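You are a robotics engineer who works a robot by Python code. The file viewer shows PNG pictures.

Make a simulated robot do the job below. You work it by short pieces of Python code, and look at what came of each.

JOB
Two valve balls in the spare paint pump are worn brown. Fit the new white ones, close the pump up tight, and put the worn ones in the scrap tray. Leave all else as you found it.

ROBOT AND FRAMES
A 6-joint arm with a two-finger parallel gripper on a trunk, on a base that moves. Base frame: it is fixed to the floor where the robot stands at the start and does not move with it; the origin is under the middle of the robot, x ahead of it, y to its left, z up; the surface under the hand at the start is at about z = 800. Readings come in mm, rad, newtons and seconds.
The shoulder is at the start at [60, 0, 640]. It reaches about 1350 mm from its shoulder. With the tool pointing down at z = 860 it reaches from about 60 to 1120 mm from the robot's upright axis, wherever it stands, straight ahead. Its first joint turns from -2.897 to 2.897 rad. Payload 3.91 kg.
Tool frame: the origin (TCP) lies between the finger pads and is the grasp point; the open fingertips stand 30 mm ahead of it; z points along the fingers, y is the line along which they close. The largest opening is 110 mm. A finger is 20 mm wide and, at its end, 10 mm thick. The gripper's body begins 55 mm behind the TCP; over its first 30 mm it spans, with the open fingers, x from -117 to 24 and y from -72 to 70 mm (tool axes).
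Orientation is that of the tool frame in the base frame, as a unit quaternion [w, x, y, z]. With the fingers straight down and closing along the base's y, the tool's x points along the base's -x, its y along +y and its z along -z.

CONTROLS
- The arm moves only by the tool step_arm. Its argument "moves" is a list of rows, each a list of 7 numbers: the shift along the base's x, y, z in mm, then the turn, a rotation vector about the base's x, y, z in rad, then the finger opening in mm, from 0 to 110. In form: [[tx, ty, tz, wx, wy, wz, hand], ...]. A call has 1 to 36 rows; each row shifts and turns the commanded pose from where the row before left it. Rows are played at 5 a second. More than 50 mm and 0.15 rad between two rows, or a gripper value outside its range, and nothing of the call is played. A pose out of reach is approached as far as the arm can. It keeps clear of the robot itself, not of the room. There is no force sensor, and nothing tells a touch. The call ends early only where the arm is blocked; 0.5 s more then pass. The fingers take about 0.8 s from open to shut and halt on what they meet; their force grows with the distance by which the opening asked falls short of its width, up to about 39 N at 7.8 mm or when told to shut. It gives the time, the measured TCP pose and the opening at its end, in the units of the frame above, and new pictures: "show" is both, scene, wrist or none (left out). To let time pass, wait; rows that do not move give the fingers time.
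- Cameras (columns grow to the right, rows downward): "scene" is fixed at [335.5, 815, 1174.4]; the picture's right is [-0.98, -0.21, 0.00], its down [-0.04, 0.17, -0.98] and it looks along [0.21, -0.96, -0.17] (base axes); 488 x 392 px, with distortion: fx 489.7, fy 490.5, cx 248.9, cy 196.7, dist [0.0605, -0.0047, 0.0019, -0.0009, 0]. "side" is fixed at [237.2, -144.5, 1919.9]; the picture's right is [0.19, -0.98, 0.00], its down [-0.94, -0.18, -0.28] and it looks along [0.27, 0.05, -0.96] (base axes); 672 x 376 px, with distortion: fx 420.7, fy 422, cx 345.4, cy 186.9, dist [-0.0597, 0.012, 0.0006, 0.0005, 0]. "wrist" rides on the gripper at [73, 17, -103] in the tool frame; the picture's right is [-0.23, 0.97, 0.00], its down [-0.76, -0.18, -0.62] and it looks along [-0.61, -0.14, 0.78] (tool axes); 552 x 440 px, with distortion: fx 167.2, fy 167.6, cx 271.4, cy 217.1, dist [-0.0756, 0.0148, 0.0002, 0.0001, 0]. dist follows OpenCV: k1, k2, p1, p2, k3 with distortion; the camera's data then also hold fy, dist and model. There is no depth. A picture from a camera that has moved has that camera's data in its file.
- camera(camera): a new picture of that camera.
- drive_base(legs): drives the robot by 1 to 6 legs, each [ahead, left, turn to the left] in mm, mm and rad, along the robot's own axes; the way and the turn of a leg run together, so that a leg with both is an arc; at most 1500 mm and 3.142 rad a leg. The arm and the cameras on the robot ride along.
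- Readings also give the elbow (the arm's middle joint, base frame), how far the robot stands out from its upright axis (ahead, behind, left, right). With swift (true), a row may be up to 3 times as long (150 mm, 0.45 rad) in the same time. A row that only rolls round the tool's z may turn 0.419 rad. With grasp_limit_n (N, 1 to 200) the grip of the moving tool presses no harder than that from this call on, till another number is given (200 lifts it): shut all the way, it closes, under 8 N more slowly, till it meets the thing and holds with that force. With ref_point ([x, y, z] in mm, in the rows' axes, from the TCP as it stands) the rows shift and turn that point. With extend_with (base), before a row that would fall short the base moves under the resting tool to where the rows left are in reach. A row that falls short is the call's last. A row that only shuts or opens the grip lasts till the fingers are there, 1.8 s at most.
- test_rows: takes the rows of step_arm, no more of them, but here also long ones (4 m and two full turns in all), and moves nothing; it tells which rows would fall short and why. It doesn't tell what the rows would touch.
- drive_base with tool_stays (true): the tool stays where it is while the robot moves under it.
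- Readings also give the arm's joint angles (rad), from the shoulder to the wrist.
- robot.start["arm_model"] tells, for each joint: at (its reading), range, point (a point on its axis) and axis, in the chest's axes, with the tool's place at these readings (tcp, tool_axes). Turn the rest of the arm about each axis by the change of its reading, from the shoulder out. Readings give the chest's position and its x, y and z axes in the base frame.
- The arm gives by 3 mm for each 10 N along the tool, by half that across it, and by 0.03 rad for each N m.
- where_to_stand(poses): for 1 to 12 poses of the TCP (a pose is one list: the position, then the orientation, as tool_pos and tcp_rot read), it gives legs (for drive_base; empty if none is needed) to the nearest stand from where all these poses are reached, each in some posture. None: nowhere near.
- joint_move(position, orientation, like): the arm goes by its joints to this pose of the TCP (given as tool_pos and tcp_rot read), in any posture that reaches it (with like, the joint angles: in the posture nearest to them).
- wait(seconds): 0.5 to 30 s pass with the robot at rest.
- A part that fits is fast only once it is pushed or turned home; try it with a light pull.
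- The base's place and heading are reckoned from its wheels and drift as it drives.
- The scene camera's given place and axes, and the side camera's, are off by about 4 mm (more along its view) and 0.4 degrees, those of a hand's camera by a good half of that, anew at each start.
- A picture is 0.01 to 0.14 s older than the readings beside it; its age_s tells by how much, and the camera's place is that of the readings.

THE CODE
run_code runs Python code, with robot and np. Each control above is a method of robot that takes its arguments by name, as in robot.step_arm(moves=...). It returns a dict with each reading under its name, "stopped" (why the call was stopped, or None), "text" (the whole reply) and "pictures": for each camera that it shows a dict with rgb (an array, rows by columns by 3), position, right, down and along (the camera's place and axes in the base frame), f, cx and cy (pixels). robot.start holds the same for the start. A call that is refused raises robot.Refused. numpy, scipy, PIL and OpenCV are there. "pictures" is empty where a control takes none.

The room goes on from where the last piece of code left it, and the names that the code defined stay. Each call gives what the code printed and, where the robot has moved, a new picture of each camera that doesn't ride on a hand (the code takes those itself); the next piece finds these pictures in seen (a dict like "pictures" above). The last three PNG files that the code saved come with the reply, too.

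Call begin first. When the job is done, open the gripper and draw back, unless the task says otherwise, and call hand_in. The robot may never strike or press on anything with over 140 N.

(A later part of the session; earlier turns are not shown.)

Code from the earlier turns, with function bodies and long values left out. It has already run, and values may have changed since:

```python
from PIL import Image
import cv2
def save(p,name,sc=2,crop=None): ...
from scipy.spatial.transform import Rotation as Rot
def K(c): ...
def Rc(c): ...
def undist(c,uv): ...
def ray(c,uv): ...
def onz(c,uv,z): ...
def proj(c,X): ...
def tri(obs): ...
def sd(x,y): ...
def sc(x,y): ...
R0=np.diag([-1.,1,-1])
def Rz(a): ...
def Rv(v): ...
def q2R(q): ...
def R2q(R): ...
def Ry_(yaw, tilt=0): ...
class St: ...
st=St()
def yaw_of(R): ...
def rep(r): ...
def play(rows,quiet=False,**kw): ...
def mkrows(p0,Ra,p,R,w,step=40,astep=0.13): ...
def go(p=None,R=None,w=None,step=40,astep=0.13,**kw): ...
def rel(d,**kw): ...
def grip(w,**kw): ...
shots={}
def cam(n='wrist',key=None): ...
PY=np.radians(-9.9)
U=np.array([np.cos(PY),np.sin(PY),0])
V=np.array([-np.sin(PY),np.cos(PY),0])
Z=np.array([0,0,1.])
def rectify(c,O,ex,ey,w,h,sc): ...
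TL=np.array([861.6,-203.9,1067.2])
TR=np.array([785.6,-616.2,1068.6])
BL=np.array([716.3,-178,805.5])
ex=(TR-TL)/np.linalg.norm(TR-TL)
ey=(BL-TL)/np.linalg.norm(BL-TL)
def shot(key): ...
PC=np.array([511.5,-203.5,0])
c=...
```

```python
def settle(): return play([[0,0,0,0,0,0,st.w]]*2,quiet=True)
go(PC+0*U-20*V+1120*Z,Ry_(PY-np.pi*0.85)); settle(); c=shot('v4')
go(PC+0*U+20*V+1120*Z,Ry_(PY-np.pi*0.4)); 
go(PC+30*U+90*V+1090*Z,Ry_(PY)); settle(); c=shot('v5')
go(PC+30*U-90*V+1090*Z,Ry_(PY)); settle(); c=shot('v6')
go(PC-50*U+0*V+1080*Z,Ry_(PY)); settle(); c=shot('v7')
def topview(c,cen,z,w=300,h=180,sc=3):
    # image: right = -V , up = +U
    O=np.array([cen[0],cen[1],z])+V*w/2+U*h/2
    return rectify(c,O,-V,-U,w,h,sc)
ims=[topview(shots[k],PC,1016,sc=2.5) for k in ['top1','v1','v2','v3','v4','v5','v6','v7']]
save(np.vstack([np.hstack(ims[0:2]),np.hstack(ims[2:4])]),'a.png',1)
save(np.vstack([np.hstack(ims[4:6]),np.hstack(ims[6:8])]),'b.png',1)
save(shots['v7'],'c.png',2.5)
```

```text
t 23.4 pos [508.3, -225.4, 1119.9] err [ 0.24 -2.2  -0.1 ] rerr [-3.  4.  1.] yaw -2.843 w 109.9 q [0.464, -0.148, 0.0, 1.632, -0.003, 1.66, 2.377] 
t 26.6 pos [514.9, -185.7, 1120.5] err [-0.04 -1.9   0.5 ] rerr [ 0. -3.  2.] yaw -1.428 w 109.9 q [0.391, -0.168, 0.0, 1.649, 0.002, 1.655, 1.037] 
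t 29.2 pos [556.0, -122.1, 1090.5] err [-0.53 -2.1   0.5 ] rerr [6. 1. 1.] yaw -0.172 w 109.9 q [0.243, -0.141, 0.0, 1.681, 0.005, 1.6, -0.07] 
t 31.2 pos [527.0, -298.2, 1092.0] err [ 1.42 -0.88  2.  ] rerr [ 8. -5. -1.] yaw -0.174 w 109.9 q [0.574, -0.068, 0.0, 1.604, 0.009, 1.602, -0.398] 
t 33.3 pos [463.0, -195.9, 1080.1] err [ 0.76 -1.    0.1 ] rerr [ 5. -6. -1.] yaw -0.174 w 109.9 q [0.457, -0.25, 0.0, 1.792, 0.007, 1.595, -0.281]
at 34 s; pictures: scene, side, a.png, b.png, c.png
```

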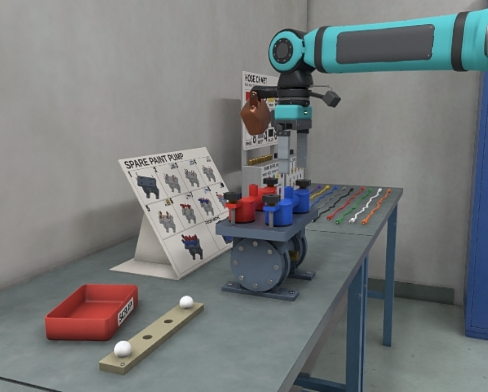

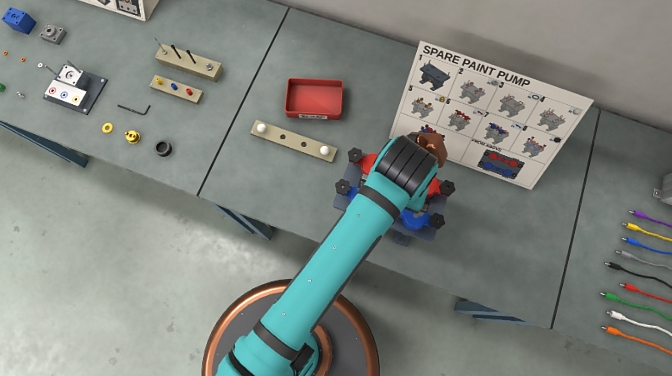

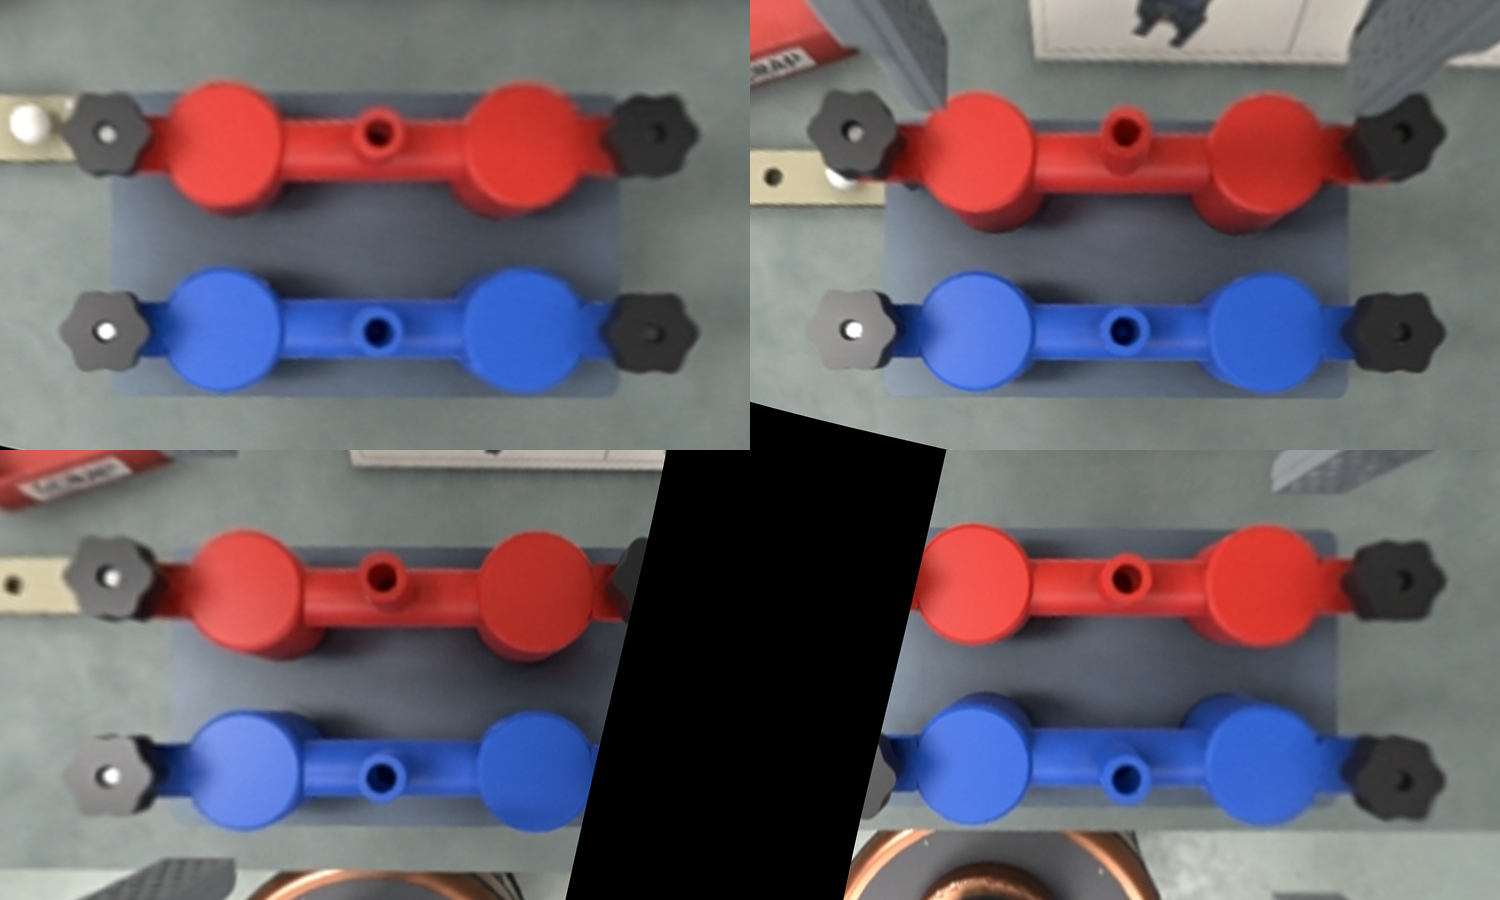

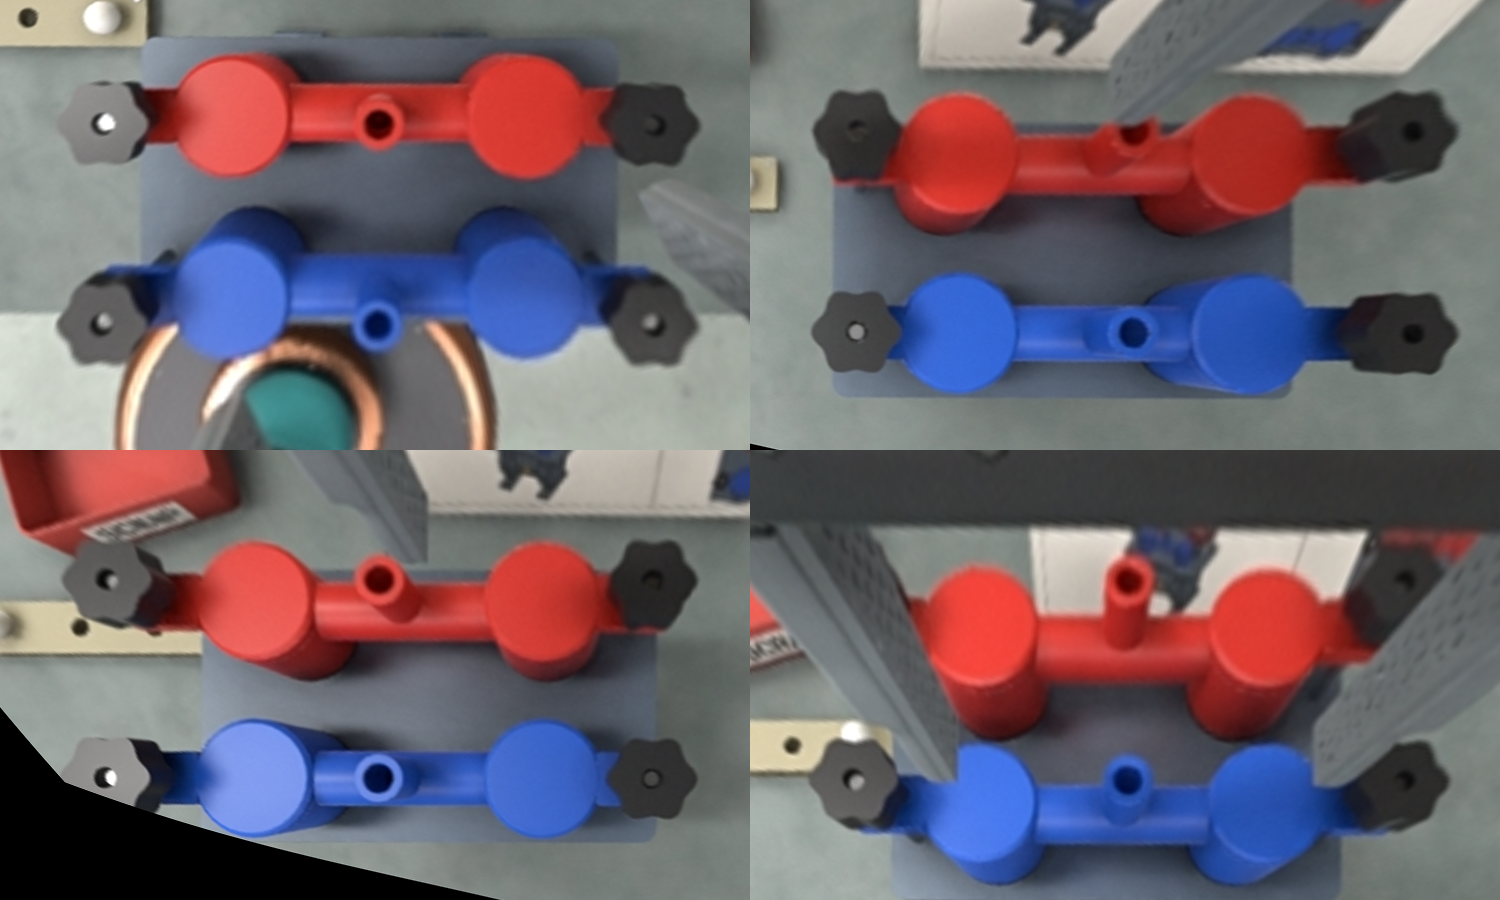

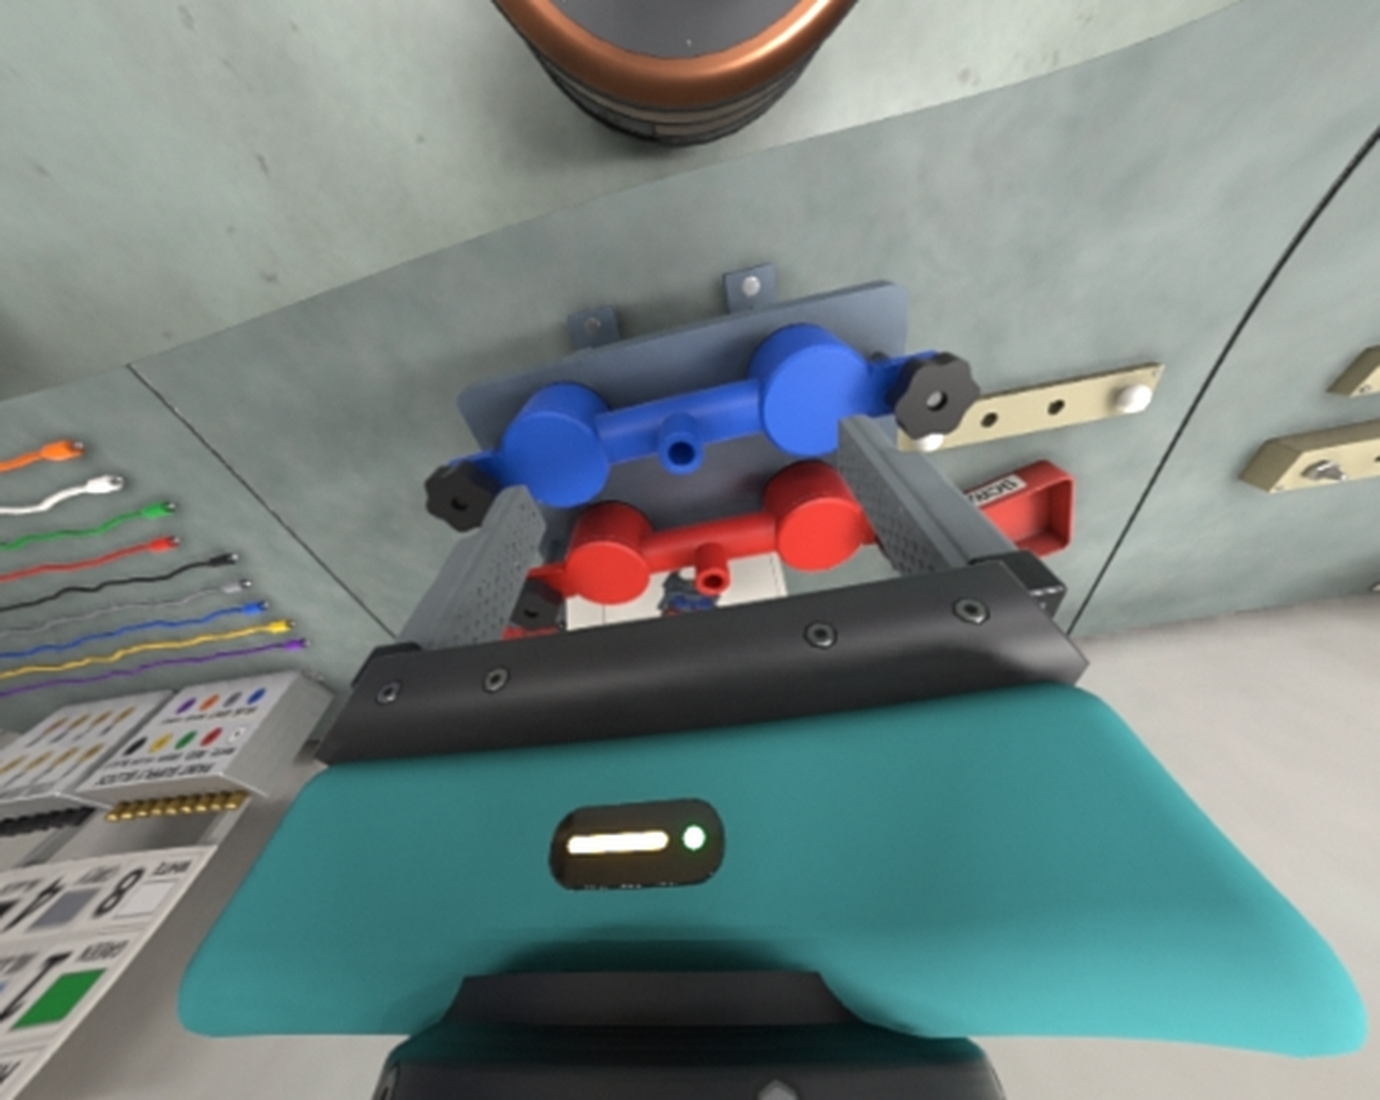

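```python
from scipy.optimize import least_squares
from scipy.ndimage import map_coordinates, gaussian_filter
from PIL import ImageDraw
def patch(c,X,half=25,sc=6):
    return topview(c,X,X[2],2*half,2*half,sc)
def samp(c,X,ch=None):
    uv=proj(c,X.reshape(-1,3)); img=np.asarray(c['rgb']).astype(float)
    out=np.stack([map_coordinates(img[...,i],[uv[:,1],uv[:,0]],order=3,mode='nearest') for i in range(3)],-1)
    return out.reshape(X.shape[:-1]+(3,))
def circfit(c,X,r,dr=2.5,sign=0,n=48,it=3,fixr=False,wch=(1,1,1),angs=None):
    X=np.array(X,float).copy()
    th=np.linspace(0,2*np.pi,n,endpoint=False) if angs is None else np.array(angs)
    D=np.c_[np.cos(th),np.sin(th),0*th]
    for k in range(it):
        rs=r+np.linspace(-dr,dr,51)
        I=samp(c,X+D[:,None,:]*rs[None,:,None])
        g=np.gradient(I,axis=1)
        G=np.linalg.norm(g,axis=2) if sign==0 else sign*(g@np.array(wch,float))
        j=G.argmax(1); rr=rs[j]; wt=np.clip(G.max(1),0,None); wt=np.sqrt(wt/ (wt.max()+1e-9))*((j>0)&(j<50))
        pts=X[:2]+D[:,:2]*rr[:,None]
        f=lambda p:(np.linalg.norm(pts-p[:2],axis=1)-(r if fixr else p[2]))*wt
        s=least_squares(f,[X[0],X[1],r],loss='soft_l1',f_scale=0.2)
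        X[:2]=s.x[:2]; r=r if fixr else s.x[2]; dr=max(dr*0.75,1.2)
    return X,r,float(np.sqrt(np.mean(s.fun**2)))
def mosaic(ims,n):
    ims=list(ims)
    while len(ims)%n: ims.append(np.zeros_like(ims[0]))
    return np.vstack([np.hstack(ims[i:i+n]) for i in range(0,len(ims),n)])
def mark(im,cen,X,r,half,sc,col=(0,255,0)):
    im=im.copy(); d=np.array(X)-cen; u=(half-d@V)*sc; v=(half-d@U)*sc
    cv2.circle(im,(int(u*16),int(v*16)),int(r*sc*16),col,1,cv2.LINE_AA,4); return im
keys=['top1','v1','v2','v3','v4','v5','v6','v7']
pts0={'pR':PC+38*U-1.5*V+1018*Z,'pB':PC-41.5*U-1.5*V+1018*Z,
 'kRL':PC+38*U+108*V+1018*Z,'kRR':PC+38*U-111*V+1018*Z,'kBL':PC-41.5*U+108*V+1018*Z,'kBR':PC-41.5*U-111*V+1018*Z}
ims=[];obs=[]
for n,X in pts0.items():
    for k in keys:
        c=shots[k]; im=patch(c,X,12,8)
        Xf,r,e=circfit(c,X,5.5 if n[0]=='p' else 4,dr=2.5,sign=1 if n[0]=='p' else 0)
        ims.append(mark(im,X,Xf,r,12,8)); obs.append((n,k,Xf,r,e))
save(mosaic(ims,8),'a.png',1)
for o in obs: print(o[0],o[1],(o[2]-PC)@U.round(4),(o[2]-PC)@V,round(o[3],2),round(o[4],2))
```

```text
pR top1 36.52814107345051 -1.3917951930508694 5.55 0.11
pR v1 36.48852860040102 -0.0989531535934972 5.62 0.14
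pR v2 38.57747996987447 -2.9935926843884015 5.8 0.1
pR v3 38.34550728484575 -0.3935699114399401 5.85 0.07
pR v4 40.5509191069356 -1.4227582868767623 5.83 0.06
pR v5 36.734681286308 -2.428727544683515 5.64 0.18
pR v6 37.36217329204039 -2.3713204209604766 5.72 0.11
pR v7 35.75577487496946 -1.266281240852849 5.35 0.15
pB top1 -42.91381976147614 -1.1602421104668432 5.76 0.15
pB v1 -42.37394622647563 0.30785846601903455 5.8 0.11
pB v2 -40.903135040424814 -2.630566714020738 5.84 0.08
pB v3 -41.1647667514938 -0.1463227019272186 5.76 0.12
pB v4 -38.878418696376606 -0.9717354949543814 5.66 0.13
pB v5 -43.06305766467855 -2.0185428284461575 5.83 0.12
pB v6 -41.18014841070461 -1.9540879599140506 5.94 0.07
pB v7 -42.885775282606 -0.7402103205108549 5.68 0.11
kRL top1 35.96469637366965 106.70353424080542 2.94 0.11
kRL v1 35.94853851659891 107.0849275361919 2.73 0.12
kRL v2 39.216710321112465 105.73918146038483 4.4 0.35
kRL v3 36.403815538006036 108.58127050834996 4.66 0.25
kRL v4 41.41995771165841 106.56906784999411 3.18 0.15
kRL v5 36.70342089346918 107.32555313221168 4.22 0.19
kRL v6 37.22883457868987 107.46766849162255 2.54 0.41
kRL v7 39.89012831070333 108.00458618728489 3.1 0.31
kRR top1 36.20830964932605 -110.83346661676732 4.29 0.15
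kRR v1 36.05121337911139 -109.02081642448844 4.08 0.14
kRR v2 38.18209283189719 -110.20761673487765 6.22 0.46
kRR v3 37.82033810516447 -108.79197132417973 4.47 0.14
kRR v4 40.224464123284605 -111.14187812392619 3.99 0.34
kRR v5 36.60769920869818 -112.66583422647636 3.87 0.12
kRR v6 37.17409766851094 -110.56274122242311 4.12 0.22
kRR v7 35.70783171179562 -110.40154068818197 3.9 0.09
kBL top1 -42.17259866350413 107.0812872625928 3.17 0.09
kBL v1 -41.845207592920985 107.53850902552749 3.13 0.07
kBL v2 -40.15112161978107 106.04837898902692 4.3 0.32
kBL v3 -41.70300333880641 108.66071201968924 5.44 0.38
kBL v4 -38.804655498098676 108.58220596366242 4.18 0.29
kBL v5 -42.567518557851436 107.50672704623035 2.93 0.04
kBL v6 -40.9282687468358 106.17083828922884 4.24 0.18
kBL v7 -42.51602290620246 107.78318362137232 4.01 0.36
kBR top1 -43.245243776711355 -111.4966664496342 3.51 0.3
kBR v1 -42.84156143817941 -109.54201112746445 3.58 0.18
kBR v2 -42.81796794686495 -111.07557526815705 3.44 0.37
kBR v3 -42.509727909435206 -110.91048022832159 2.68 0.53
kBR v4 -41.522370069596704 -111.26206932436617 1.94 0.22
kBR v5 -43.44912329979928 -112.66589809116192 3.99 0.19
kBR v6 -41.324366412285016 -110.01126798312146 2.77 0.05
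kBR v7 -43.14295955646538 -109.96585372744379 3.87 0.16
at 34 s; pictures: a.png
```

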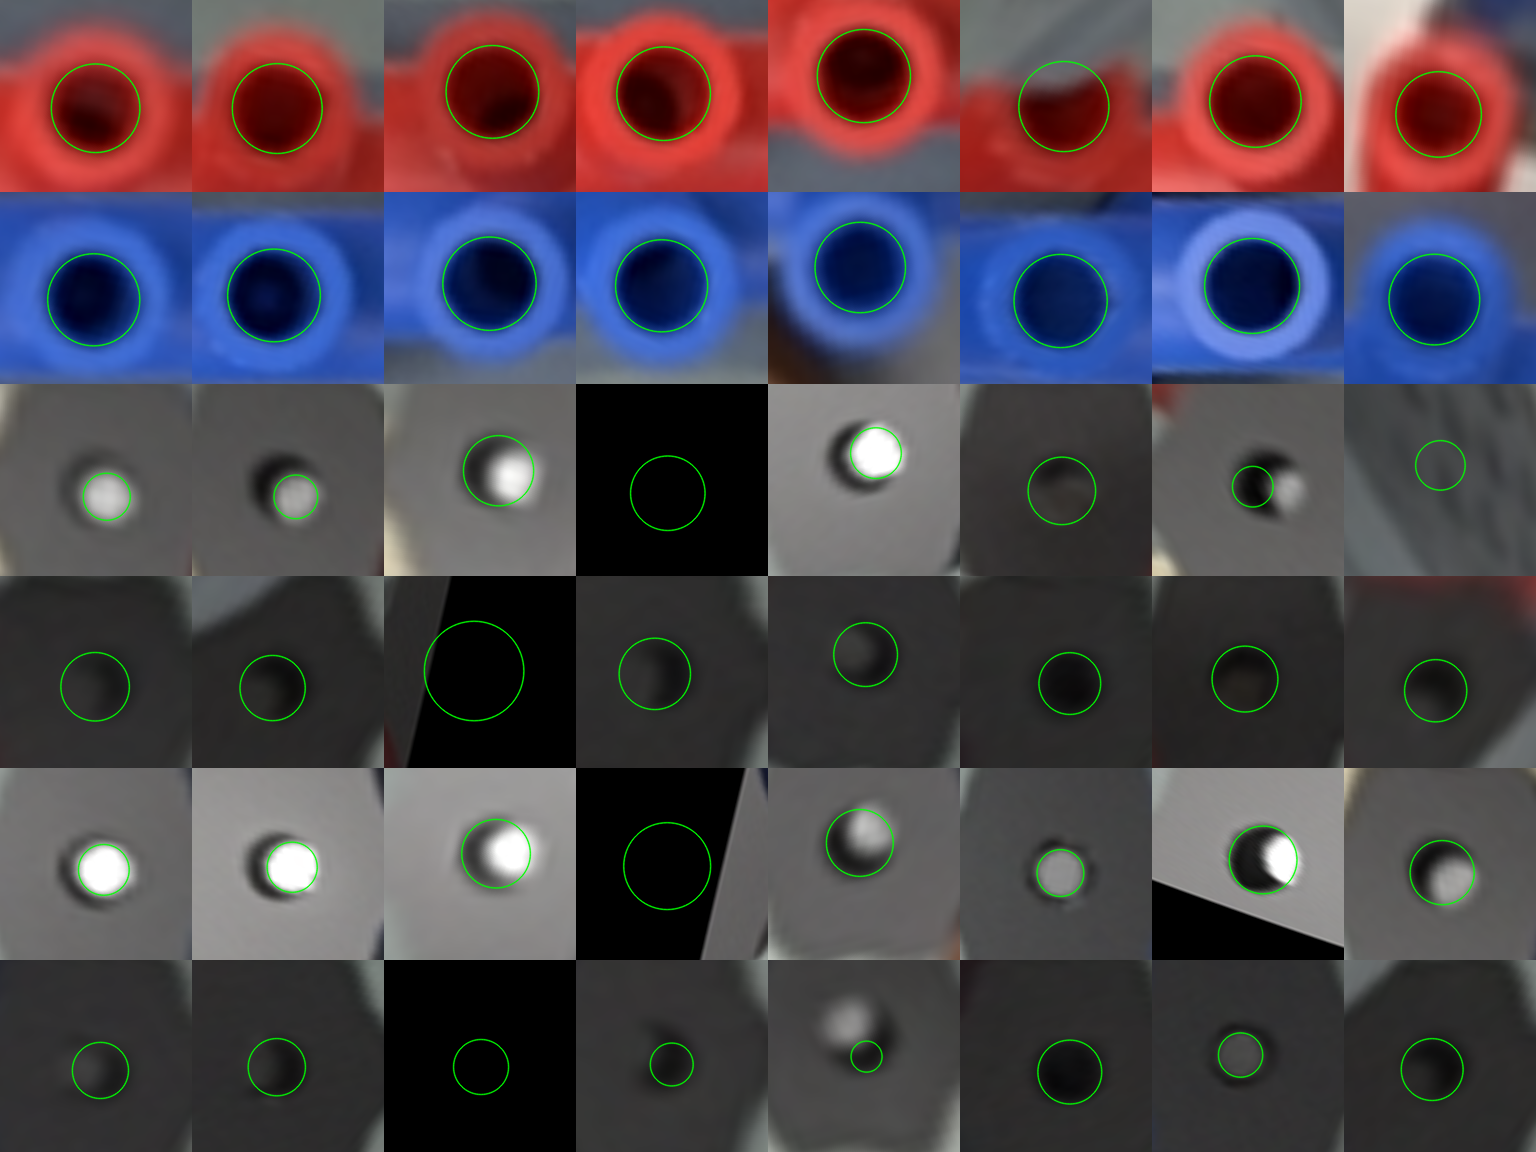

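```python
OB=[]
good={'pR':['top1','v1','v2','v3','v4','v6','v7'],'pB':keys,'kRR':['top1','v1','v3','v5','v6','v7'],'kBL':['v2','v4','v6','v7'],'kBR':['v5','v7'],'kRL':['v2']}
for n,k,X,r,e in obs:
    if k in good.get(n,[]): OB.append((n,k,proj(shots[k],X),0.25 if n[0]=='p' else 0.5))
pts1={'cRL':(PC+38*U+63*V+998*Z,25),'cRR':(PC+38*U-66*V+998*Z,25),'cBL':(PC-41.5*U+63*V+998*Z,25),'cBR':(PC-41.5*U-66*V+998*Z,25),
'h1':(np.array([658.,119,813]),7),'h2':(np.array([647.,56,813]),7),'bL':(np.array([669.,182.7,823]),12.5),'bR':(np.array([636.,-7,823]),12.5)}
ims=[];obs2=[]
for n,(X,r0) in pts1.items():
    for k in keys:
        c=shots[k]; half=32 if n[0]=='c' else 24; s_=96/half; im=patch(c,X,half,s_)
        Xf,r,e=circfit(c,X,r0,dr=3 if n[0]=='c' else 5,sign={'c':0,'h':1,'b':-1}[n[0]],it=4)
        ims.append(mark(im,X,Xf,r,half,s_)); obs2.append((n,k,Xf,r,e))
save(mosaic(ims,8),'a.png',1)
```

```text
at 34 s; pictures: a.png
```

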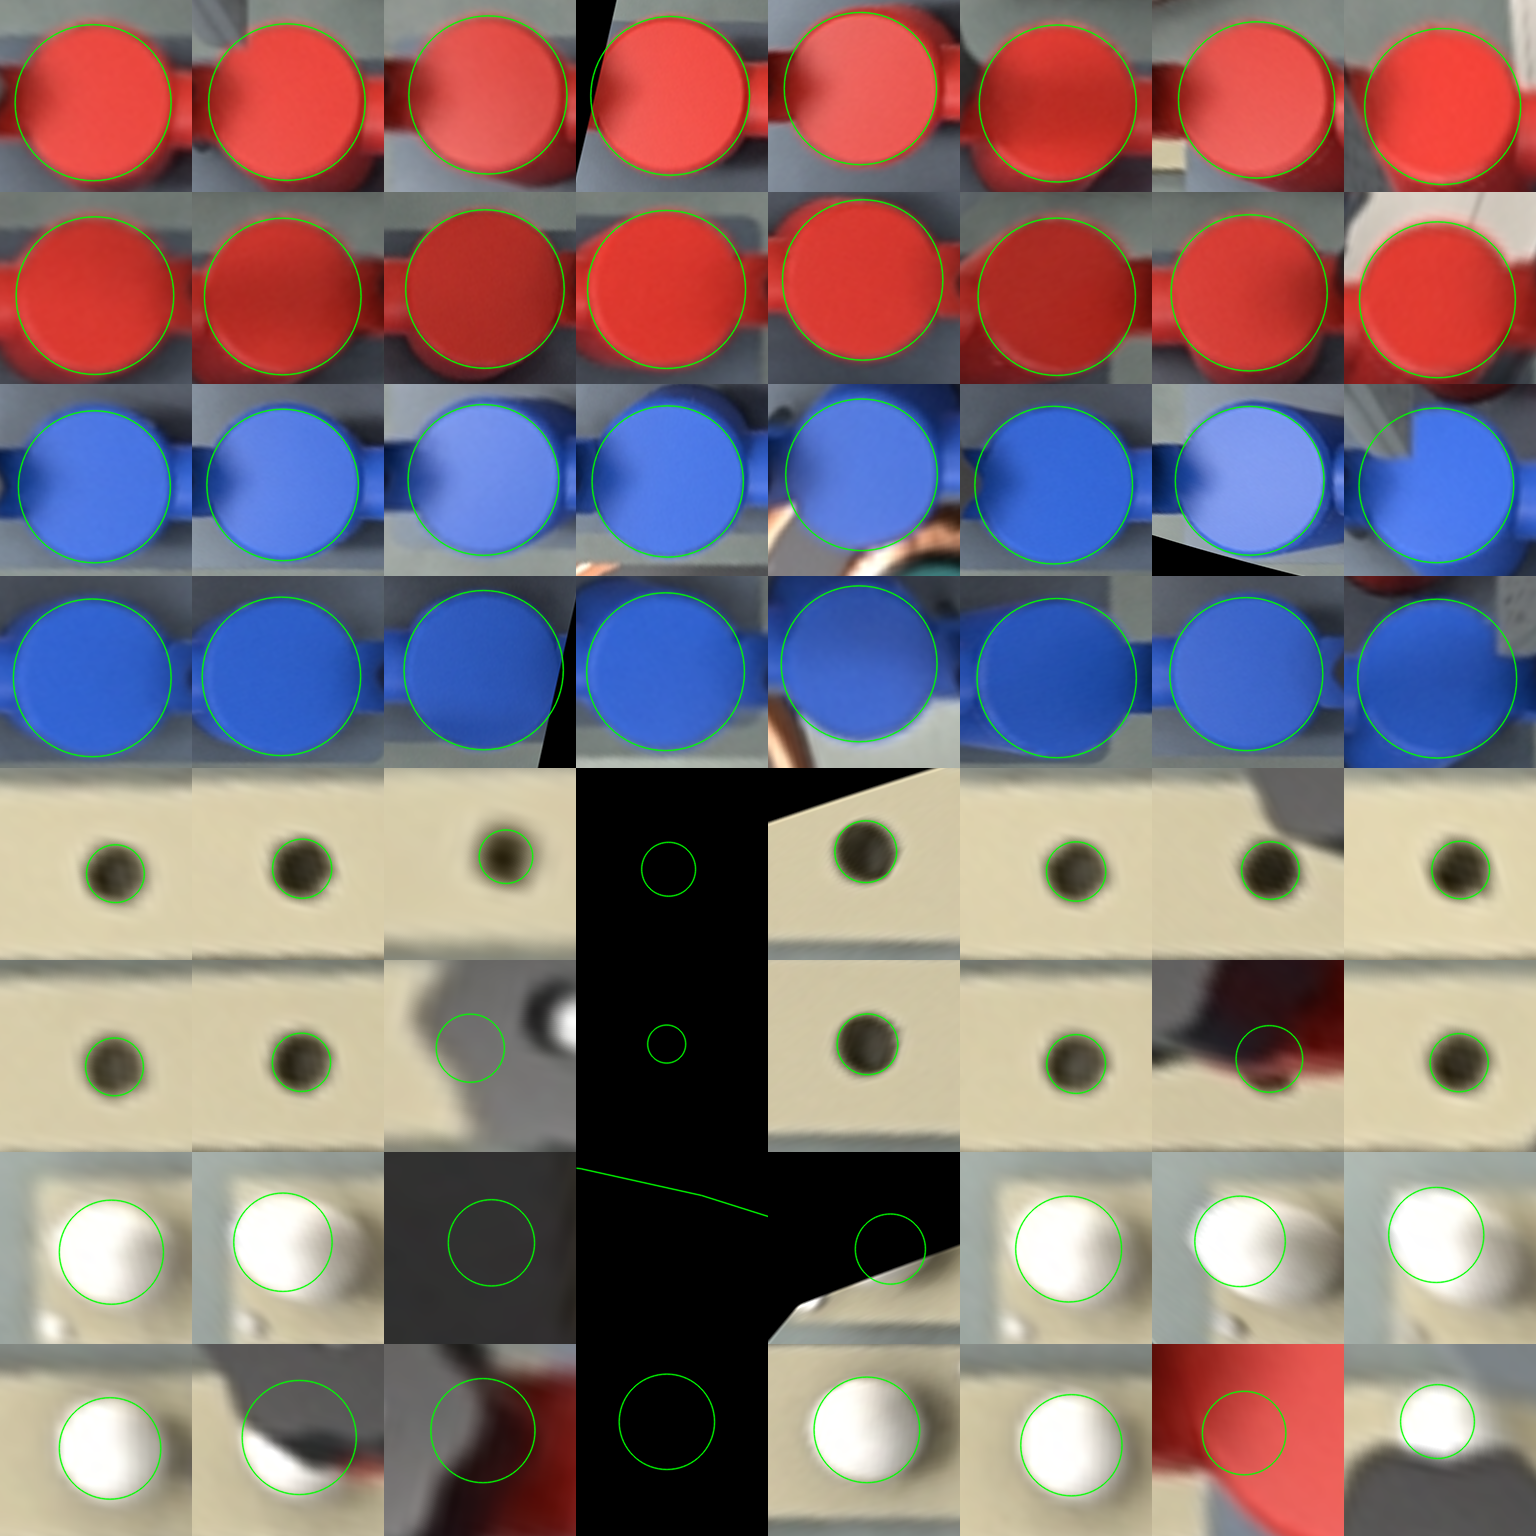

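```python
good2={'cRL':keys,'cRR':keys,'cBL':keys[:7],'cBR':keys,'h1':['top1','v1','v2','v4','v5','v6','v7'],'h2':['top1','v1','v4','v5','v7']}
OB2=list(OB)
for n,k,X,r,e in obs2:
    if k in good2.get(n,[]): OB2.append((n,k,proj(shots[k],X),0.5 if n[0]=='c' else 0.2))
init=dict(pts0); init.update({n:v[0] for n,v in pts1.items()})
def adj(c,he,dv=np.zeros(6)):
    # he: camera-frame shift(3), rot(3); dv: world shift, rot
    d=dict(c); M=Rc(c).T
    M2=Rv(dv[3:])@M@Rv(he[3:]); d['position']=np.array(c['position'])+M@he[:3]+dv[:3]
    d['right'],d['down'],d['along']=M2.T; return d
def BA(OBs,init,sp=0.6,sr=0.002):
    names=sorted({o[0] for o in OBs}); ks=sorted({o[1] for o in OBs})
    x0=np.r_[np.zeros(6),np.zeros(6*len(ks)),np.concatenate([init[n] for n in names])]
    def f(x):
        he=x[:6]*[1,1,1,1e-3,1e-3,1e-3]; dv=x[6:6+6*len(ks)].reshape(-1,6)*[1,1,1,1e-3,1e-3,1e-3]; Xs=x[6+6*len(ks):].reshape(-1,3)
        cs={k:adj(shots[k],he,dv[i]) for i,k in enumerate(ks)}
        res=[(proj(cs[k],Xs[names.index(n)])-uv)/s for n,k,uv,s in OBs]
        pri=[10*(Xs[i,2]-Xs[names.index('kRR'),2]) for i,n in enumerate(names) if n[0]=='k']
        return np.r_[np.concatenate(res),he[:3]/2.,he[3:]/0.004,(dv[:,:3]/sp).ravel(),(dv[:,3:]/sr).ravel(),pri]
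    s=least_squares(f,x0,loss='soft_l1',f_scale=1.5); x=s.x
    cov=np.linalg.inv(s.jac.T@s.jac)
    print('rms',np.sqrt(np.mean(s.fun[:2*len(OBs)]**2)),'he',x[:6],'+-',np.sqrt(np.diag(cov))[:6])
    for i,k in enumerate(ks): print(k,x[6+6*i:12+6*i])
    Xs=dict(zip(names,x[6+6*len(ks):].reshape(-1,3)))
    return x[:6]*[1,1,1,1e-3,1e-3,1e-3],Xs,{k:x[6+6*i:12+6*i]*[1,1,1,1e-3,1e-3,1e-3] for i,k in enumerate(ks)}
HE,XS,DV=BA(OB2,init)
for n,X in XS.items(): print(n,X,'uv',round((X-PC)@U,2),round((X-PC)@V,2))
Ts=[];Rs=[]
for k in keys[1:]:
    c=shots[k]; Ts.append(c['tR'].T@(c['position']-c['tp'])); Rs.append(c['tR'].T@Rc(c).T)
print(np.array(Ts),np.mean(Ts,0),np.std(Ts,0))
Rm=Rot.from_matrix(Rs).mean(); print((Rot.from_matrix(Rs)*Rm.inv()).as_rotvec()*1000); print(np.round(Rm.as_matrix().T,4).tolist())
c=shots['v3']; save(c,'a.png',6,(150,140,420,280))
```

```text
rms 0.40089026458948446 he [-0.82  0.36  0.32 -4.    5.25 -0.16] +- [0.4  1.31 1.6  1.61 2.48 2.75]
top1 [ 0.07 -0.11  0.05 -0.15 -0.37 -0.31]
v1 [-0.02 -0.97  0.34 -0.93  0.22  1.11]
v2 [-0.15  0.06 -0.2   0.45  0.67  0.25]
v3 [ 0.41  0.15  0.04  0.34 -0.97 -0.34]
v4 [-0.22  0.16 -0.23  0.74  0.54 -0.  ]
v5 [ 0.46  0.4  -0.88  0.91 -0.55  0.65]
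v6 [-0.72  0.31  0.84 -0.18 -0.12 -1.33]
v7 [ 0.09 -0.26  0.03  0.01  0.    0.59]
cBL [ 481.48 -133.54  997.15] uv -41.61 63.76
cBR [ 459.69 -261.1   996.49] uv -41.14 -65.65
cRL [ 560.42 -147.74  995.53] uv 38.61 63.34
cRR [ 538.01 -275.43  995.44] uv 38.48 -66.3
h1 [656.7  114.82 815.13] uv 88.31 338.54
h2 [645.89  52.2  814.86] uv 88.43 275.0
kBL [ 489.84  -89.87 1017.18] uv -40.87 108.21
kBR [ 451.99 -305.87 1017.19] uv -41.02 -111.08
kRL [ 568.57 -103.79 1017.19] uv 39.07 108.04
kRR [ 530.41 -319.56 1017.19] uv 38.58 -111.08
pB [ 470.87 -197.78 1017.21] uv -41.01 -1.35
pR [ 549.41 -211.58 1016.93] uv 38.74 -1.44
[[  71.98   17.92 -103.51]
 [  72.93   16.5  -104.27]
 [  72.68   17.67 -102.3 ]
 [  73.39   17.2  -104.8 ]
 [  73.16   16.22 -103.84]
 [  72.14   16.22 -102.65]
 [  73.77   18.05 -103.99]] [  72.87   17.11 -103.62] [0.6  0.74 0.82]
[[-0.96 -1.48  1.69]
 [-1.26 -0.13 -1.38]
 [ 1.85 -0.48  0.18]
 [-0.38 -1.69 -0.16]
 [-0.15  0.83 -0.52]
 [-0.47  1.18 -1.12]
 [ 1.38  1.77  1.31]]
[[-0.2273, 0.9738, -0.0006], [-0.7625, -0.1784, -0.6219], [-0.6057, -0.1409, 0.7831]]
at 34 s; pictures: a.png
```

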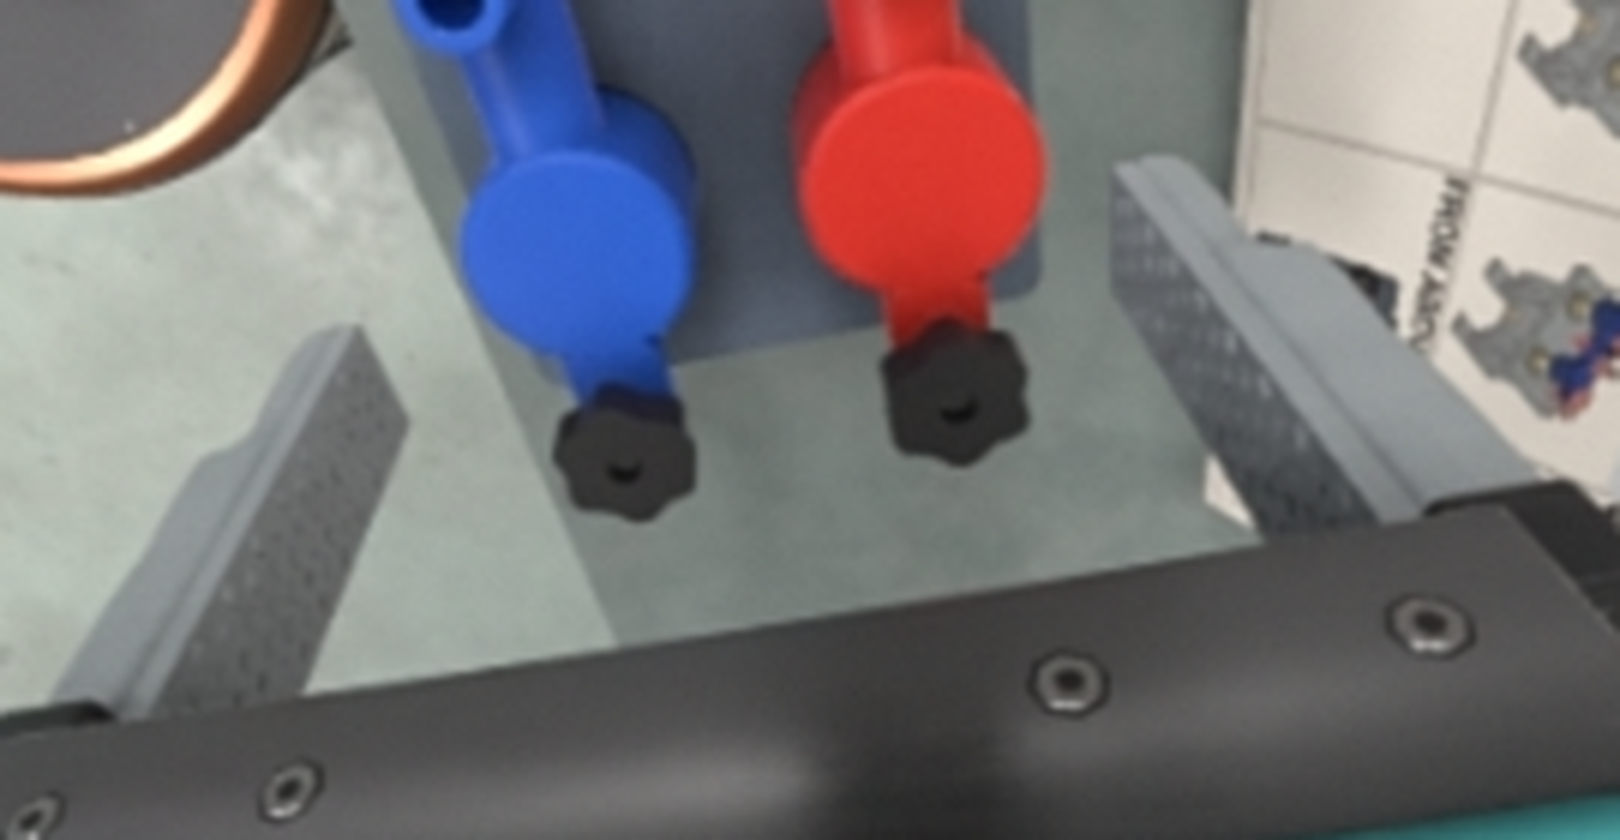

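```python
TC=np.mean(Ts,0); RC=Rm.as_matrix()
def toolcam(c,he=None):
    d=dict(c); d['position']=TC.copy(); d['right'],d['down'],d['along']=RC.T
    return adj(d,HE if he is None else he)
tc=toolcam(shots['v3'])
for X,uv in [((10,-55,30),(358,326)),((-10,-55,30),(410,420)),((10,55,30),(1113,165)),((-10,55,30),(1113,290))]:
    uv=np.array([150+(uv[0]+.5)/6-.5,140+(uv[1]+.5)/6-.5]); o,d=ray(tc,uv)
    print(X,proj(tc,X),uv,'at y:',o+d*(X[1]-o[1])/d[1],'at z',onz(tc,uv,30))
sc0=robot.start['pictures']['scene']
save(sc0,'a.png',10,(205,165,325,245))
save(sc0,'b.png',8,(35,270,215,380))
```

```text
(10, -55, 30) [210.61 191.77] [209.25 193.92] at y: [ 10.18 -55.    25.89] at z [  8.2  -57.26  30.  ]
(-10, -55, 30) [219.41 208.93] [217.92 209.58] at y: [ -8.36 -55.    26.72] at z [-10.4  -56.79  30.  ]
(10, 55, 30) [332.77 165.67] [335.08 167.08] at y: [11.36 55.   23.7 ] at z [ 8.33 56.92 30.  ]
(-10, 55, 30) [332.96 186.5 ] [335.08 187.92] at y: [-7.93 55.   23.72] at z [-11.9   56.91  30.  ]
at 34 s; pictures: a.png, b.png
```

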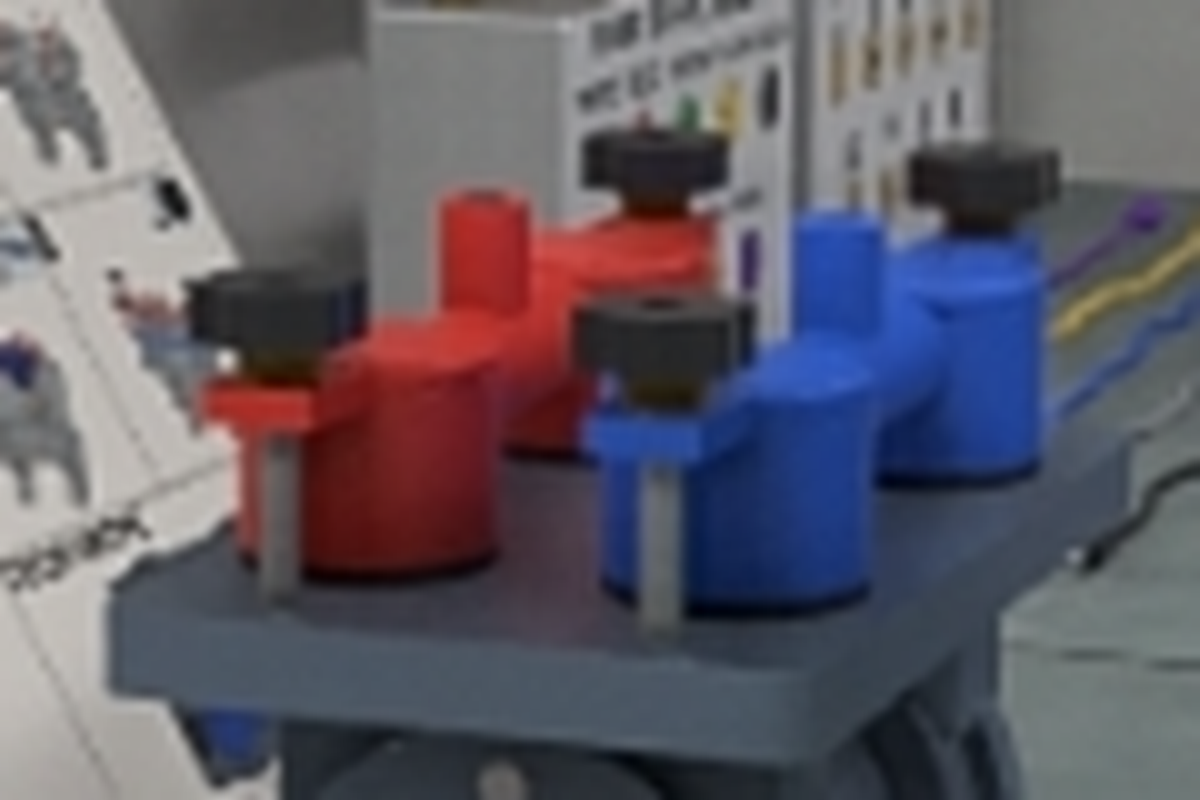

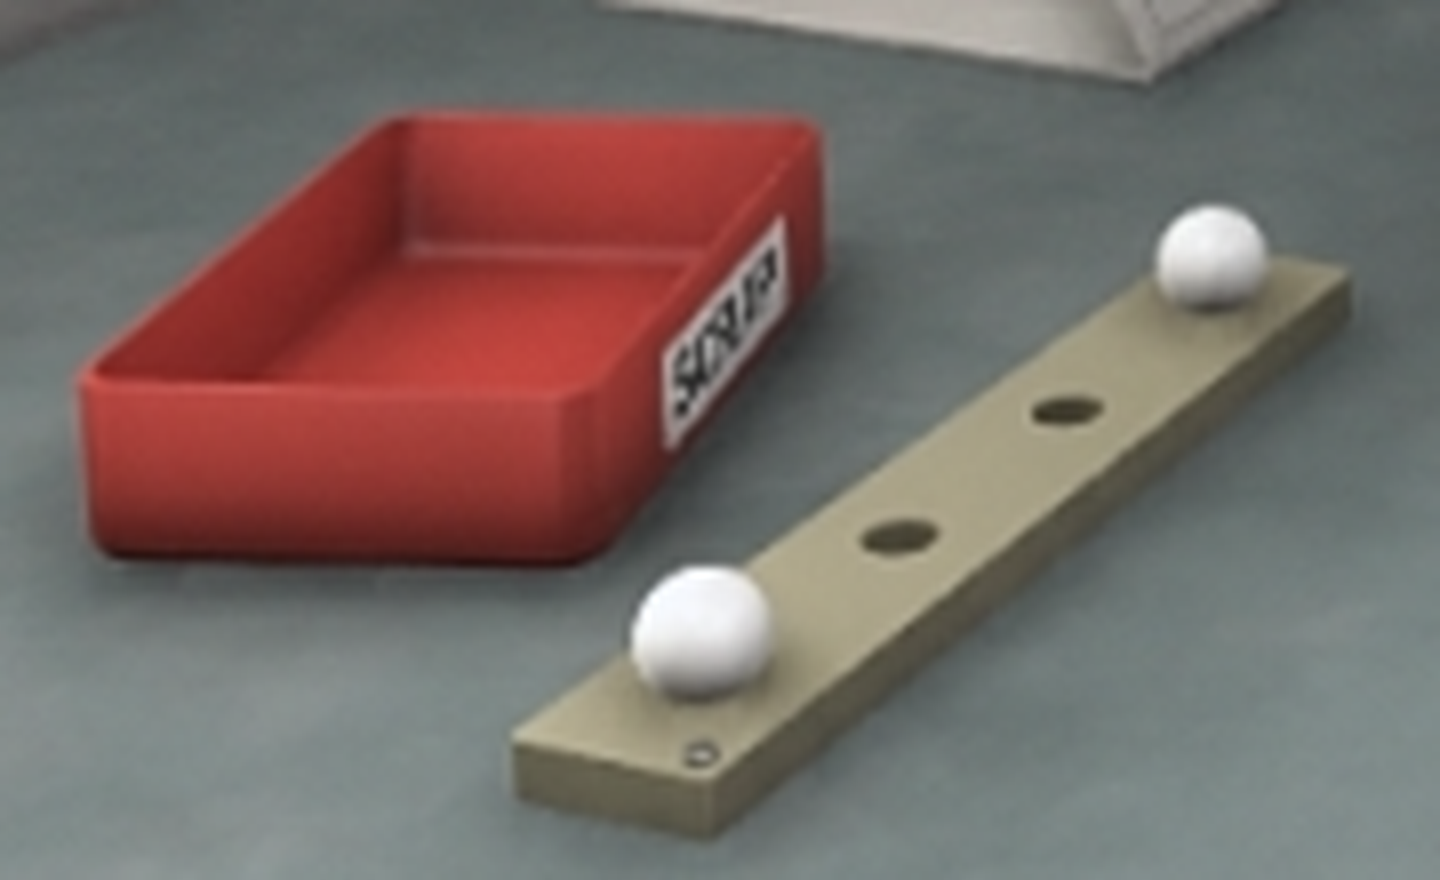

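```python
go(PC+0*U+250*V+1080*Z,Ry_(PY))
ims=[]
for w in [110,70,40,20,0]:
    grip(w); r=settle(); c=shot('f%d'%w); print(r['width'])
    ims.append(np.array(Image.fromarray(c['rgb']).crop((190,150,360,250)).resize((170*4,400),Image.BICUBIC)))
save(mosaic(ims,2),'a.png',1)
s=cam('scene'); save(s,'b.png',6,(100,60,260,200))
```

```text
t 36.4 pos [553.2, 39.9, 1076.6] err [-1.28 -2.88 -3.4 ] rerr [ 5. -6. -1.] yaw -0.174 w 109.9 q [-0.08, -0.173, 0.0, 1.735, 0.005, 1.573, 0.255] 
t 36.6 pos [553.2, 39.9, 1076.6] err [-1.28 -2.88 -3.4 ] rerr [ 5. -6. -1.] yaw -0.174 w 109.9 q [-0.08, -0.173, 0.0, 1.735, 0.005, 1.573, 0.255] 
109.9
t 37.9 pos [553.2, 39.7, 1076.6] err [-1.28 -3.08 -3.4 ] rerr [ 6. -5. -1.] yaw -0.174 w 70.1 q [-0.08, -0.171, 0.0, 1.735, 0.003, 1.573, 0.255] 
70.1
t 39.0 pos [553.4, 39.6, 1076.5] err [-1.08 -3.18 -3.5 ] rerr [ 6. -5. -1.] yaw -0.174 w 39.8 q [-0.08, -0.171, 0.0, 1.733, 0.003, 1.574, 0.255] 
39.8
t 40.1 pos [553.5, 39.5, 1076.4] err [-0.98 -3.28 -3.6 ] rerr [ 8. -1. -1.] yaw -0.174 w 19.8 q [-0.08, -0.171, 0.0, 1.733, 0.003, 1.574, 0.255] 
19.8
t 41.2 pos [553.4, 40.3, 1076.4] err [-1.08 -2.48 -3.6 ] rerr [ 6. -1. -1.] yaw -0.174 w 0.0 q [-0.082, -0.171, 0.0, 1.733, 0.003, 1.576, 0.257] 
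0.0
at 42 s; pictures: scene, side, a.png, b.png
```

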